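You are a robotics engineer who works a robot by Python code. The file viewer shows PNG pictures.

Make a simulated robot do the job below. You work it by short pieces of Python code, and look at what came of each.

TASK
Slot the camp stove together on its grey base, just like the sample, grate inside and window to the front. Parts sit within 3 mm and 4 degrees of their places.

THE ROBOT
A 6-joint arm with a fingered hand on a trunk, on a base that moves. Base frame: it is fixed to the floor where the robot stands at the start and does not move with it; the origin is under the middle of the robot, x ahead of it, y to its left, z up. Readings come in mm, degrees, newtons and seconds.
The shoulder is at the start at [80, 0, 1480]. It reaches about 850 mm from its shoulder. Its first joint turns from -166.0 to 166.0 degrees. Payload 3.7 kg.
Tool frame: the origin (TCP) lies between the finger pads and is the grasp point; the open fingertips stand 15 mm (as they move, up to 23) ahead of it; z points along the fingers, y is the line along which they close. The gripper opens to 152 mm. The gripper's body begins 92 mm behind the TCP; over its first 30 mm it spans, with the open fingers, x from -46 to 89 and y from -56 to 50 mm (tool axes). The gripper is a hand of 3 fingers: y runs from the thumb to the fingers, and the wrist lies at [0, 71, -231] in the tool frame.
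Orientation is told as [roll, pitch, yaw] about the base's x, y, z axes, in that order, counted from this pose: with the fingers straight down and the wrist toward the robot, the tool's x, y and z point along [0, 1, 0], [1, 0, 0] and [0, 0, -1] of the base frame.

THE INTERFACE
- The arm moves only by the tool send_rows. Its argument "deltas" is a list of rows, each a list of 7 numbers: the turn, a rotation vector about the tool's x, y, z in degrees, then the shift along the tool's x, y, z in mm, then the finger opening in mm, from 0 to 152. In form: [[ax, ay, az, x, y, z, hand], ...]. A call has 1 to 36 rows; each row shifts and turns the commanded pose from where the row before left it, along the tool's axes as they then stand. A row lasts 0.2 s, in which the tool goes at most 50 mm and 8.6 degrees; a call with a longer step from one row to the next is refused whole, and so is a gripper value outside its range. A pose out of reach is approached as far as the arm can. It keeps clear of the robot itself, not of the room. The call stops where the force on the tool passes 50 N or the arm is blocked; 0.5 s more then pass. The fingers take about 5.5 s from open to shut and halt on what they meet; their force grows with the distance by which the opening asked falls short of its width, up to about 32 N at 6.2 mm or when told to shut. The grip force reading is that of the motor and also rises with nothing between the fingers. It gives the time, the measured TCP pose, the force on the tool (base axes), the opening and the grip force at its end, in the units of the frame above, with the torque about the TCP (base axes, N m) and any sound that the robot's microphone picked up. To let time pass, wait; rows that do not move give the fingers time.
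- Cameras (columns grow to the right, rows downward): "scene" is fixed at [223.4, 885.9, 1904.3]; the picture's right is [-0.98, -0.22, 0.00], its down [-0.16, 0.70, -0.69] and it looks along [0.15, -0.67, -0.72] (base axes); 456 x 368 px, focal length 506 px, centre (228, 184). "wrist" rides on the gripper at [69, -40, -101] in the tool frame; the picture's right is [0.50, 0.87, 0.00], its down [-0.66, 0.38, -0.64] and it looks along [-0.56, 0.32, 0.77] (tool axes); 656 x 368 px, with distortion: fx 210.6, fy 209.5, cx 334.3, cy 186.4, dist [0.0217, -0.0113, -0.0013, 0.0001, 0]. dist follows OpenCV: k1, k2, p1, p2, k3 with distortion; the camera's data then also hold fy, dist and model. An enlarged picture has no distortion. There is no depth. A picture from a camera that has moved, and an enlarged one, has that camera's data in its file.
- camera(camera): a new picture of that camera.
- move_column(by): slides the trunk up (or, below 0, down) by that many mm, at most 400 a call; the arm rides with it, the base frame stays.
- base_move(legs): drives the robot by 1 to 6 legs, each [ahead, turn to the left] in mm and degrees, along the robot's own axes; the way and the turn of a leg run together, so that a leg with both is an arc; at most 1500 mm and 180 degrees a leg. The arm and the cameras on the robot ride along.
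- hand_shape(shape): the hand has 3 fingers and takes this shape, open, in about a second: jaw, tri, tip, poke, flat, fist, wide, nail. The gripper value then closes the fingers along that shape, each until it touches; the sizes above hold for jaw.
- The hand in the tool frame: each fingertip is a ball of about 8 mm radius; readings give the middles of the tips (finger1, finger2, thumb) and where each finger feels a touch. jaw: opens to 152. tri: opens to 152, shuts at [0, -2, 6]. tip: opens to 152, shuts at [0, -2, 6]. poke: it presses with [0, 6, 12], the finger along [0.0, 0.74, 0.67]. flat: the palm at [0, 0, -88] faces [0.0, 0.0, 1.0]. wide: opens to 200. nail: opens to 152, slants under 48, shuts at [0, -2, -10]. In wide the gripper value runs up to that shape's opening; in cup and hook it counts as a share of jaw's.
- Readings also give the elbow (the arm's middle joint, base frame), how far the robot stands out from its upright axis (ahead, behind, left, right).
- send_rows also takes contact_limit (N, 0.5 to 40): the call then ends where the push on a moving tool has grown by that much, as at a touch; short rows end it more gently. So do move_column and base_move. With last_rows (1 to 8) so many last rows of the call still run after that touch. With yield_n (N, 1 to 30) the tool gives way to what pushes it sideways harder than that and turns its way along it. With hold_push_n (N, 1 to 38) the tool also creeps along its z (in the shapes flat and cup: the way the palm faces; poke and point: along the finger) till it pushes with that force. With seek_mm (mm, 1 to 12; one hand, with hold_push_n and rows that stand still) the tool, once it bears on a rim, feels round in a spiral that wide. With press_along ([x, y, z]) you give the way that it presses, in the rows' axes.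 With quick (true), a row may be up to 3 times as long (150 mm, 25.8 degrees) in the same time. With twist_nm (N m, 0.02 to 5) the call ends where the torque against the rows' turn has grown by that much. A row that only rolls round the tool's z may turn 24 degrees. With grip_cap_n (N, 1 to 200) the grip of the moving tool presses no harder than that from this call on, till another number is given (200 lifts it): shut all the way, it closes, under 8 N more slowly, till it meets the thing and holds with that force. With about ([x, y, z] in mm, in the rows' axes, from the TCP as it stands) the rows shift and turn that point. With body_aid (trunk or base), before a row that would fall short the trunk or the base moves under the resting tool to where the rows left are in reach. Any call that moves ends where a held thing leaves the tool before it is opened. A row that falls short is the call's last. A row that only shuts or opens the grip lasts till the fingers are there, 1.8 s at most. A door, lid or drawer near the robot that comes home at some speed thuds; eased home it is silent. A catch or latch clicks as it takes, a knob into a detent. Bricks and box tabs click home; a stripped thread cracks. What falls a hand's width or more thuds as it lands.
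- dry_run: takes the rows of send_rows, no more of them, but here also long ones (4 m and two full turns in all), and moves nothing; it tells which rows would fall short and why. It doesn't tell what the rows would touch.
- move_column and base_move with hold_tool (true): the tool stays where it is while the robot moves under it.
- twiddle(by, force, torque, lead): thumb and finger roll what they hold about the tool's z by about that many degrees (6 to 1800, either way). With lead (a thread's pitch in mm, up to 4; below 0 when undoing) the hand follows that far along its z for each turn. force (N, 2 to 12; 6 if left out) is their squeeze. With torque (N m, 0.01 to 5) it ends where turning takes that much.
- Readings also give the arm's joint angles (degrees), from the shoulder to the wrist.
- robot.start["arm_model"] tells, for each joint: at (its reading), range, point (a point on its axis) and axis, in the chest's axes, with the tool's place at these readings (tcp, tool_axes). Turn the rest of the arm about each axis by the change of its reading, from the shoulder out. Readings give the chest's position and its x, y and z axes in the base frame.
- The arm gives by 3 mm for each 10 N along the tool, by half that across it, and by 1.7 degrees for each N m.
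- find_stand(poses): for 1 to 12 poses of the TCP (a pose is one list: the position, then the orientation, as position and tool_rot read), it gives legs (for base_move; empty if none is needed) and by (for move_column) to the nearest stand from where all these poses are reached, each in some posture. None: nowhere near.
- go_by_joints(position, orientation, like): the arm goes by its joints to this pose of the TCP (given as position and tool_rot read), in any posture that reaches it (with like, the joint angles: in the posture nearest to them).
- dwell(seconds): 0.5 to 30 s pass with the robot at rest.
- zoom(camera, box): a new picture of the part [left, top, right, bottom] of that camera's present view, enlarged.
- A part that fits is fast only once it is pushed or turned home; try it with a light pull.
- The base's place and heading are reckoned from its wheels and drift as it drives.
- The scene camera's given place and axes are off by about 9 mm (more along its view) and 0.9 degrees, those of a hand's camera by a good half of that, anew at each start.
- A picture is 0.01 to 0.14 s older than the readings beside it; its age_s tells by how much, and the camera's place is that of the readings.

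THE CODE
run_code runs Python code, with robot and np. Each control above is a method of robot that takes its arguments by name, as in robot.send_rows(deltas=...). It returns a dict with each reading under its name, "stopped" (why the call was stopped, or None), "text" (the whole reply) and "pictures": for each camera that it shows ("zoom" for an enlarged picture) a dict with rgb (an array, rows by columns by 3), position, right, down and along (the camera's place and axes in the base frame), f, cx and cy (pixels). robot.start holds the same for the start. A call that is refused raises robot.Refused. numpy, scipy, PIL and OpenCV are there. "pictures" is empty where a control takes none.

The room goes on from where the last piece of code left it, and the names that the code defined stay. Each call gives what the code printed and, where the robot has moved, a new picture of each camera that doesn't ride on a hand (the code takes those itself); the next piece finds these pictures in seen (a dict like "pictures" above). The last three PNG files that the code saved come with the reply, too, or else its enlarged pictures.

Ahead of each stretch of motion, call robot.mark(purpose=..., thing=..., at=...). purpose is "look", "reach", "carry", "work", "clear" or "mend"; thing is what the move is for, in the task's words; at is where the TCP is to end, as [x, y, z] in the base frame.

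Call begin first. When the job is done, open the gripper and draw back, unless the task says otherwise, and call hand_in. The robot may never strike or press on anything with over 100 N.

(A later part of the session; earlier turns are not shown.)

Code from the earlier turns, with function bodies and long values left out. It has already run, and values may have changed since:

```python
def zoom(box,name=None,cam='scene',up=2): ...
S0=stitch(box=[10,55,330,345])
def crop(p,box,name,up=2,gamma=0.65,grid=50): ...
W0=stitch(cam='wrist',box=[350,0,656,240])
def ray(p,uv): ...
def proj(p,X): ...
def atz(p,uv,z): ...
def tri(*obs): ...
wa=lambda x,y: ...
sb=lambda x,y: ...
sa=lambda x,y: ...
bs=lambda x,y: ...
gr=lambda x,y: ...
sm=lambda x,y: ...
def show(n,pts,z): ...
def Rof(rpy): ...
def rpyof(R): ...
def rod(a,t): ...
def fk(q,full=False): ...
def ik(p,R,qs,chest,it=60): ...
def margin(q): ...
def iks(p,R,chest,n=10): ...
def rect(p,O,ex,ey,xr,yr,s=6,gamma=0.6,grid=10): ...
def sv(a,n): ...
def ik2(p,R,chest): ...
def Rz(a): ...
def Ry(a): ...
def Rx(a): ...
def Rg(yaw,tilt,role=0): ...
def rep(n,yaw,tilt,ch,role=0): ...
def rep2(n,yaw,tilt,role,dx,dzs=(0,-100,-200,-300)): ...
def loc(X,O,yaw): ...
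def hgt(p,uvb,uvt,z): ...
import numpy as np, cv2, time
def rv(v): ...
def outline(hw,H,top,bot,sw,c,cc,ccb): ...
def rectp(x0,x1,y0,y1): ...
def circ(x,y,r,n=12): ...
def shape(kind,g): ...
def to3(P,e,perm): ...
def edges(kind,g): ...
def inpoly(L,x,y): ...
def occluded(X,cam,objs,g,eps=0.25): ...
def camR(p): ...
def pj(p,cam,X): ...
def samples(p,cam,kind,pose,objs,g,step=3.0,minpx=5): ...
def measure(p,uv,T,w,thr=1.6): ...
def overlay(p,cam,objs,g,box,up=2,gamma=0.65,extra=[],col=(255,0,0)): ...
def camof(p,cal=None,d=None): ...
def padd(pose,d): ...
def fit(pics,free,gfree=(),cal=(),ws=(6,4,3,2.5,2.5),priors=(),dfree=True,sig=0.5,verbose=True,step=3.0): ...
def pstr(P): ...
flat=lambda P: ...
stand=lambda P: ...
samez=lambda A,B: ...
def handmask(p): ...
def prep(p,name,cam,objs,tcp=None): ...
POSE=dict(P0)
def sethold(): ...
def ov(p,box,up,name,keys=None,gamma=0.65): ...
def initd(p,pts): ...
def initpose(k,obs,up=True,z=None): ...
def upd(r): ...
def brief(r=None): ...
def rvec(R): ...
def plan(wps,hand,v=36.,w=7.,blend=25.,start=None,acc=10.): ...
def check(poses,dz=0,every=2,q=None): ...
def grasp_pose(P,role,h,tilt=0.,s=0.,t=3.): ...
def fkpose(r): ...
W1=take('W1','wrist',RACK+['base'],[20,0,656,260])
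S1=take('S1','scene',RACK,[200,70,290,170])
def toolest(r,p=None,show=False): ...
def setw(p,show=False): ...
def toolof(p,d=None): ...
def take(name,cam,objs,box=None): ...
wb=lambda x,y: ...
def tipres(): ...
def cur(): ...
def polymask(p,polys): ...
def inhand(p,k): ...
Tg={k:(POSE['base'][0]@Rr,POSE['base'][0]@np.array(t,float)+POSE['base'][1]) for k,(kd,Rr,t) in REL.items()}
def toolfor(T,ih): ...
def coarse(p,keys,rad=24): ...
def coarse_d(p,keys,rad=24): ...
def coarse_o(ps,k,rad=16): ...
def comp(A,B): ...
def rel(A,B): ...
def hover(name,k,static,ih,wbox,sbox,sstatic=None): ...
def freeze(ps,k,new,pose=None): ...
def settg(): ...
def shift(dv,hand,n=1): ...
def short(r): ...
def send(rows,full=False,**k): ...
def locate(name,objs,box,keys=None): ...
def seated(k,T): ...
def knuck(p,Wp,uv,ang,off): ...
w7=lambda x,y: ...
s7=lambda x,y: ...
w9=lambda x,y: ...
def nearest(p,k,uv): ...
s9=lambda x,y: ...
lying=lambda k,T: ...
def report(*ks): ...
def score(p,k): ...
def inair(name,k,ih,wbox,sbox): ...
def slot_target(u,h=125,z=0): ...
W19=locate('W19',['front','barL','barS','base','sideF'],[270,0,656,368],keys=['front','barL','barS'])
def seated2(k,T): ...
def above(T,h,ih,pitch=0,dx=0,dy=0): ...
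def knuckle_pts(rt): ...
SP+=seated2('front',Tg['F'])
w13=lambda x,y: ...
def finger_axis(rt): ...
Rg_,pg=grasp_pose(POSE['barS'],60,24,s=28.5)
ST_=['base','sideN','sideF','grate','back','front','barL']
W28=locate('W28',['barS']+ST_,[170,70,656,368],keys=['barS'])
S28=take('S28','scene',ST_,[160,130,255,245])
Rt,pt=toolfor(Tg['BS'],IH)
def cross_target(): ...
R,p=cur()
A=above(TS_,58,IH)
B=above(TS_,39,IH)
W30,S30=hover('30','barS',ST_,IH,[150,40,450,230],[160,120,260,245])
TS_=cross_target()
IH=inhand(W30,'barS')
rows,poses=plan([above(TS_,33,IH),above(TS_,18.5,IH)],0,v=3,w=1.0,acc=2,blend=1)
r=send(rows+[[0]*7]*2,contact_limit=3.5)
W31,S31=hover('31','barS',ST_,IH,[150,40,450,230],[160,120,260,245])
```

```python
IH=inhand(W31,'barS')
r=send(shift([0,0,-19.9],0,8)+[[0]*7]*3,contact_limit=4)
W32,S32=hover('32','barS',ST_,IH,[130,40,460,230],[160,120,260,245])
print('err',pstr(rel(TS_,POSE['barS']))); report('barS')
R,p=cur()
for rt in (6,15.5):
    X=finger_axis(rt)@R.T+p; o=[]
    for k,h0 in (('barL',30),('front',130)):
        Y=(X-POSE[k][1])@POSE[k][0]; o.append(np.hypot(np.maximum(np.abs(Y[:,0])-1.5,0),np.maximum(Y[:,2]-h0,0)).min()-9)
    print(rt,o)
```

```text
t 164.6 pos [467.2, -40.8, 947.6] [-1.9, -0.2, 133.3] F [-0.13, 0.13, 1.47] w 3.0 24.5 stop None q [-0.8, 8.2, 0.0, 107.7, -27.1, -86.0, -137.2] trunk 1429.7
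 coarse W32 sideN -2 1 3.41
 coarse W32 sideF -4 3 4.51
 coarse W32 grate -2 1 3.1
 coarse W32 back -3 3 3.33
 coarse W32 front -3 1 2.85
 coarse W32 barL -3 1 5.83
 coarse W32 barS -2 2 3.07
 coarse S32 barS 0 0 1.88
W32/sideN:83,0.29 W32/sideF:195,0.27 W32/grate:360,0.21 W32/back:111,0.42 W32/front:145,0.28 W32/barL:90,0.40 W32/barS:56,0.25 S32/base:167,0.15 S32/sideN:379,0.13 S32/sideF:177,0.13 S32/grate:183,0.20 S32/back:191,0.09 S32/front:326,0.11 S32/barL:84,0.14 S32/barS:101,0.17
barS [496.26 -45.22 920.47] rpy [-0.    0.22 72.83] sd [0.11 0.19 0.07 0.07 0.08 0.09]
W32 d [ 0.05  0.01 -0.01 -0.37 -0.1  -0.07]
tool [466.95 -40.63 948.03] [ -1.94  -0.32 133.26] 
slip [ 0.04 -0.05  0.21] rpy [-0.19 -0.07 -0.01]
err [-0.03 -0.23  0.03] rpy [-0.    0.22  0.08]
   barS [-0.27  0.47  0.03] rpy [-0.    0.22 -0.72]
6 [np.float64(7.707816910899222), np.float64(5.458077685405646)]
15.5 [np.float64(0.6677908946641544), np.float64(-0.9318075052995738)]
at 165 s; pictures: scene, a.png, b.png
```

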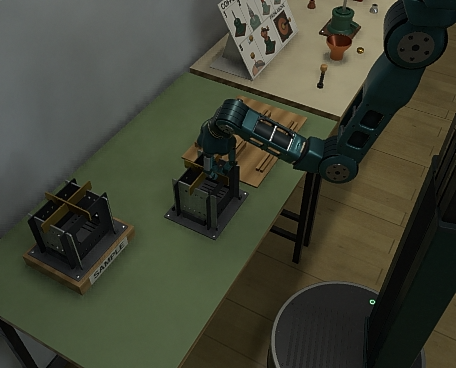

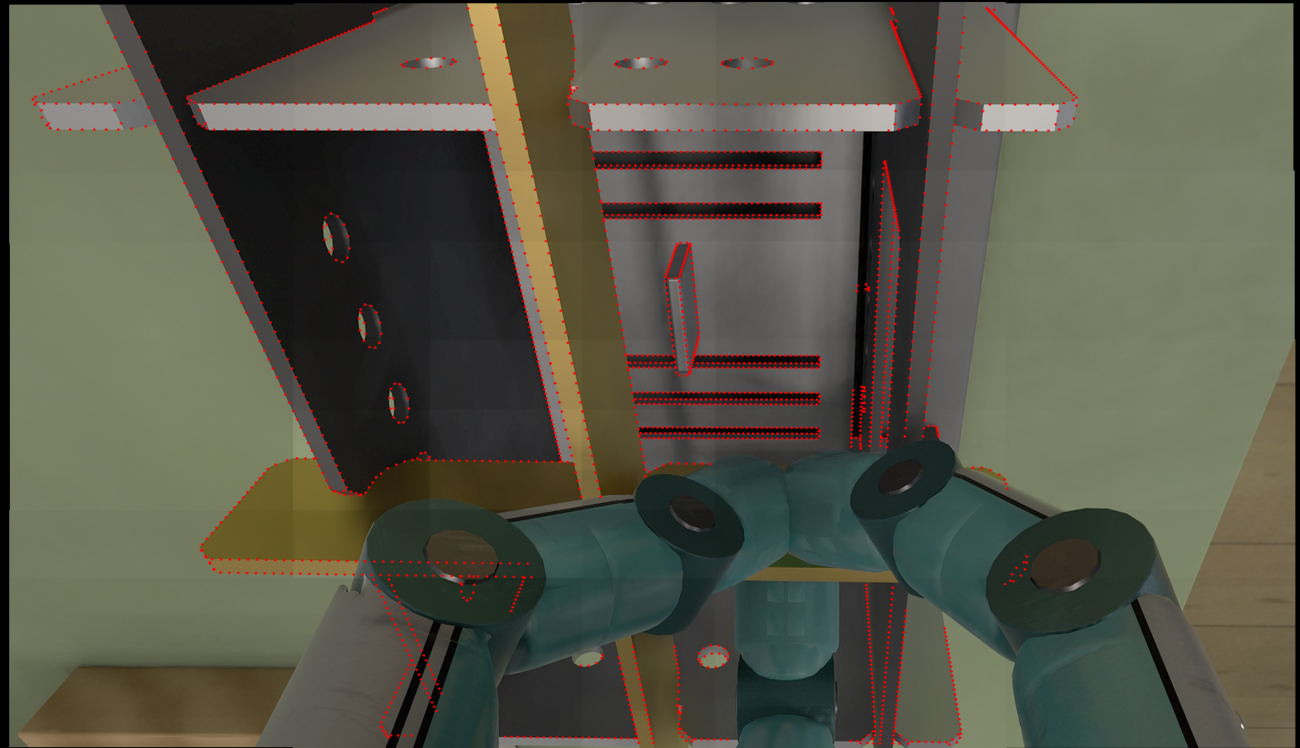

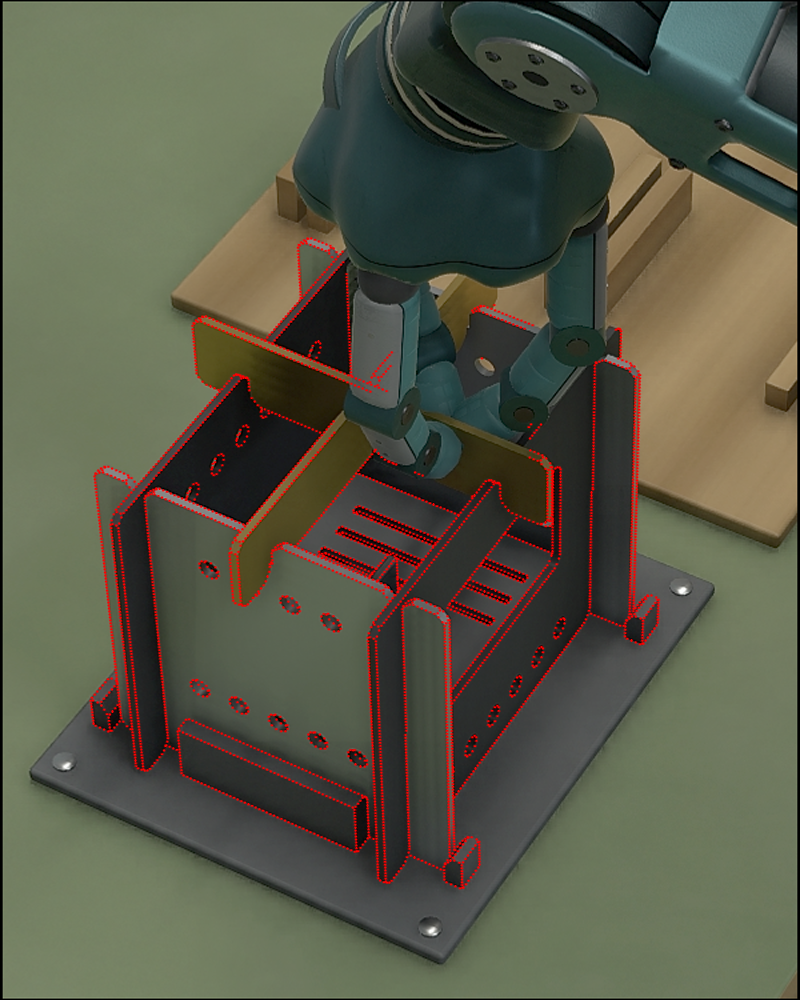

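```python
end=np.array([430,-150,1050.])
robot.mark(purpose='clear',thing='short pot bar',at=end.tolist())
r=send([[0,0,0,0,0,0,13]],full=True)
assert r['finger_force']<3
R,p=cur()
rows,poses=plan([(R,p+[0,0,65]),(R,end)],13,v=24,acc=5,blend=25)
for row in rows[4:]: row[6]=80.
check(poses,every=4)
r=send(rows)
ALL=ST_+['barS']
W33=locate('W33',ALL,[150,60,440,260])
S33=take('S33','scene',ALL,[160,120,260,245])
fit([W33,S33],ALL[1:],priors=[(['grate'],lambda P:flat(P)/50)],verbose=0); report(*ALL[1:])
crop(S33,np.array([160,130,255,245])*6,'b',1.5,gamma=0.55,grid=0)
ov(W33,np.array([150,60,440,260])*6,0.7,'a')
zoom([0,0,456,368],'c')
```

```text
t: 165.7
position: [467.5, -40.5, 946.6]
tool_rot: [-1.9, -0.2, 133.3]
ft_force: [0.1, -0.5, 0.2]
mean force: [0.48, -0.12, 0.77]
ft_torque: [0.03, -0.01, 0.01]
gripper_width: 13.0
finger_force: 0.1
fingertips: [[12.1, 6.6, 5.5], [-12.6, 8.1, 5.9], [0.7, -14.7, 7.0]]
touch: [[15.2, 13.0, 10.7], -, -]
joint angles: [-0.8, 8.2, 0.0, 107.6, -27.1, -86.0, -137.1]
joints allow a turn about the tool's z of: [50.0, -30.0]
trunk travel left (down, up): [-789.0, 51.0]
robot x, y, heading: [2.5, -0.4, -0.1]
chest position: [-0.0, -0.9, 1429.7]
0 [467. -41. 951.] [ -2.  -0. 133.] [  -1.    8.  108.  -27.  -86. -137.] err 0.0 margin 28.6
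4 [ 464.  -49. 1012.] [ -2.  -0. 133.] [   1.   12.  117.  -27.  -98. -144.] err 0.0 margin 17.5
8 [ 438. -127. 1042.] [ -2.  -0. 133.] [  15.   13.  124.  -19. -101. -157.] err 0.0 margin 14.4
11 [ 430. -150. 1050.] [ -2.  -0. 133.] [  19.   14.  125.  -16. -101. -160.] err 0.0 margin 11.6
t 168.4 pos [430.1, -151.1, 1049.1] [-2.1, -0.2, 133.3] F [0.4, 0.4, -0.1] w 79.4 0.0 stop None q [19.6, 13.9, 0.0, 125.0, -15.7, -101.4, -160.5] trunk 1429.7
 coarse W33 base 1 1 3.21
 coarse W33 sideN 1 1 3.77
 coarse W33 sideF 1 1 3.2
 coarse W33 grate 1 1 3.04
 coarse W33 back 1 1 3.26
 coarse W33 front 1 1 2.13
 coarse W33 barL 1 1 3.22
 coarse W33 barS 1 1 4.63
W33/base:169,0.23 W33/sideN:213,0.16 W33/sideF:286,0.18 W33/grate:269,0.13 W33/back:217,0.18 W33/front:287,0.16 W33/barL:180,0.19 W33/barS:152,0.24
W33 d [-0.    0.    0.01  0.29 -0.08 -0.31]
tool [ 430.17 -150.33 1049.41] [ -2.13  -0.29 133.32]
   sideN [ 0.09  0.87 -0.  ] rpy [ 0.   -0.06 -0.38]
   sideF [-0.22  0.16 -0.05] rpy [-0.01  0.   -0.16]
   grate [0.28 0.34 0.01] rpy [-0.   -0.04 -0.06]
   back [-0.83 -0.79 -0.08] rpy [ 0.05 -0.08  0.34]
   front [-1.01  0.53 -0.03] rpy [ 0.01 -0.03  0.3 ]
   barL [-0.1  -0.27  0.02] rpy [0.07 0.09 0.31]
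   barS [-0.26  0.61 -0.01] rpy [-0.03 -0.01 -0.82]
at 168 s; pictures: scene, b.png, a.png, c.png
```

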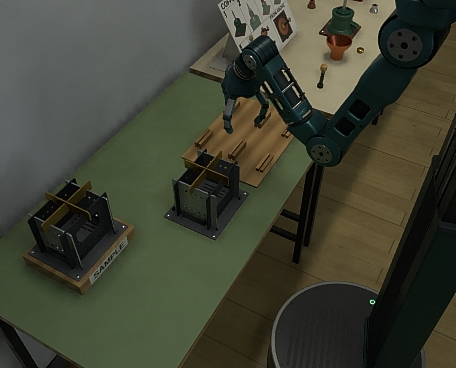

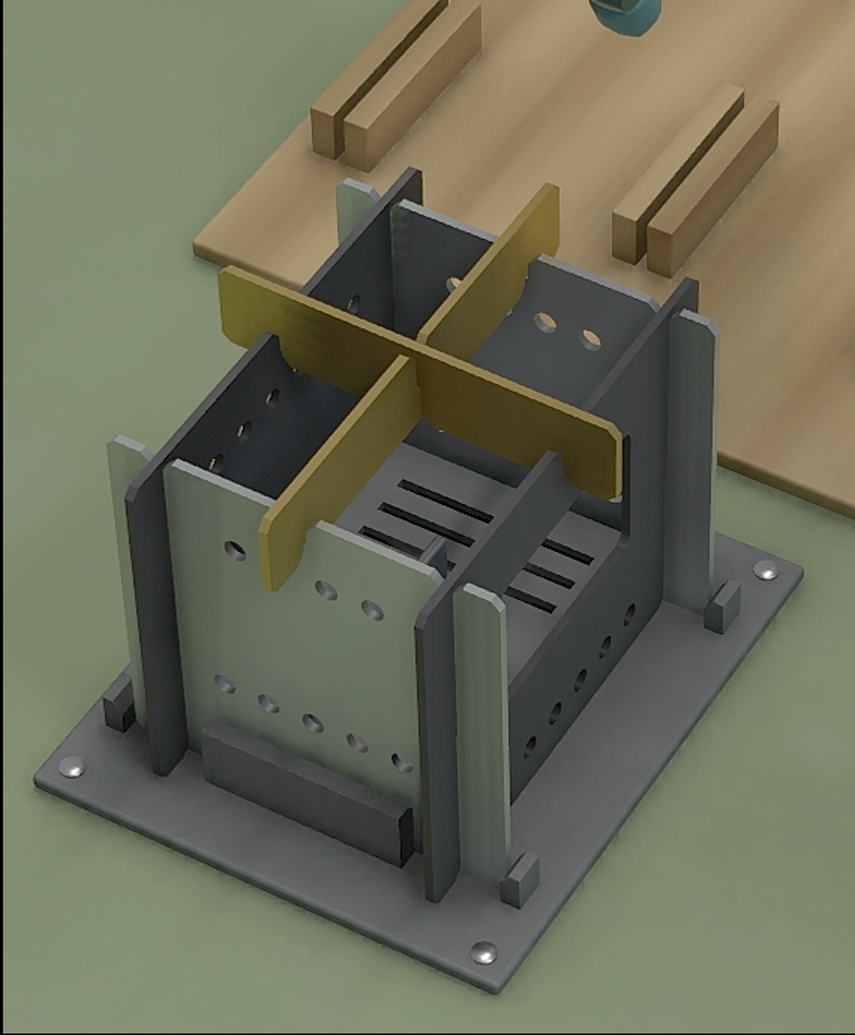

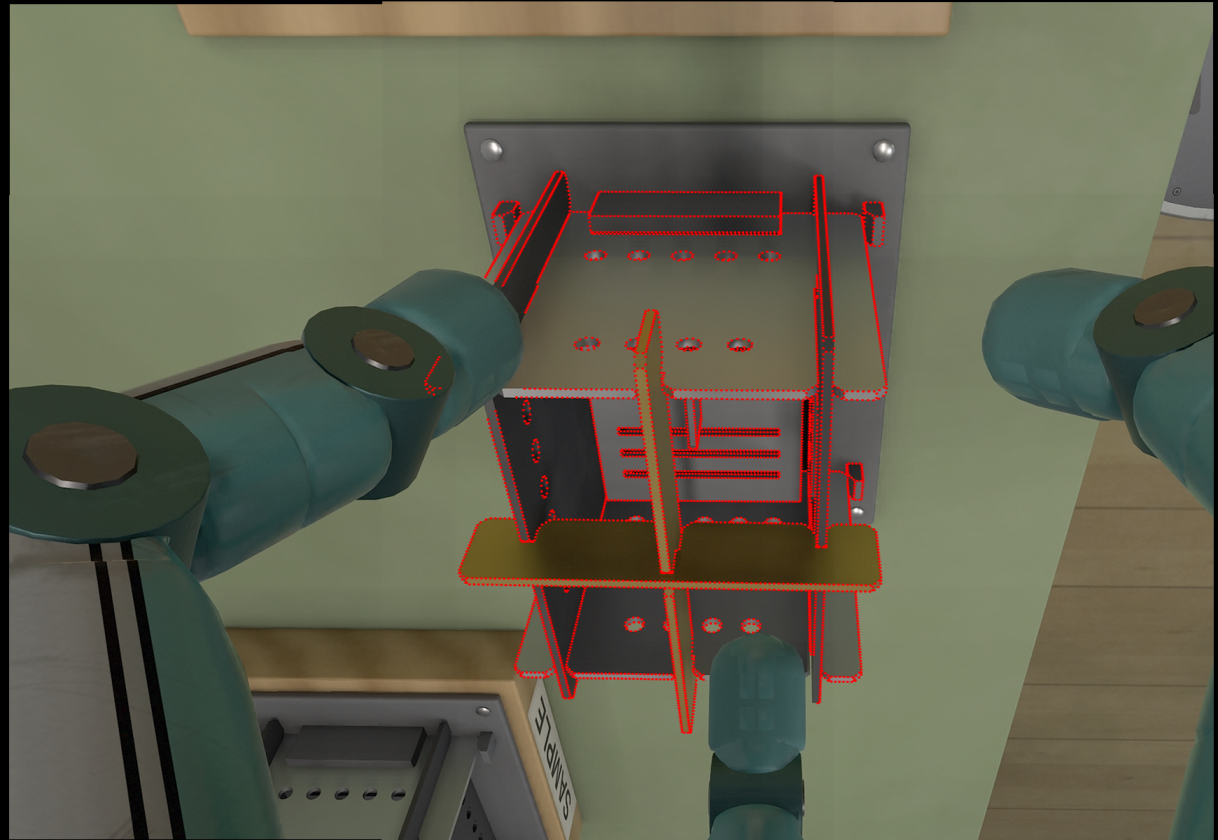

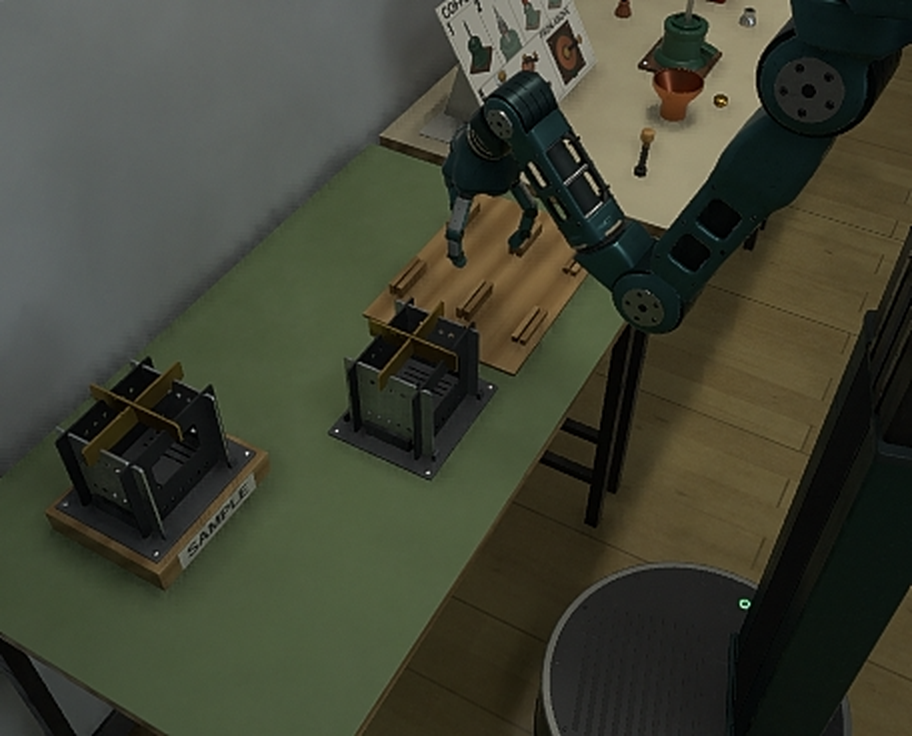

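Request:
hand_in()

```text
Handed in.
```

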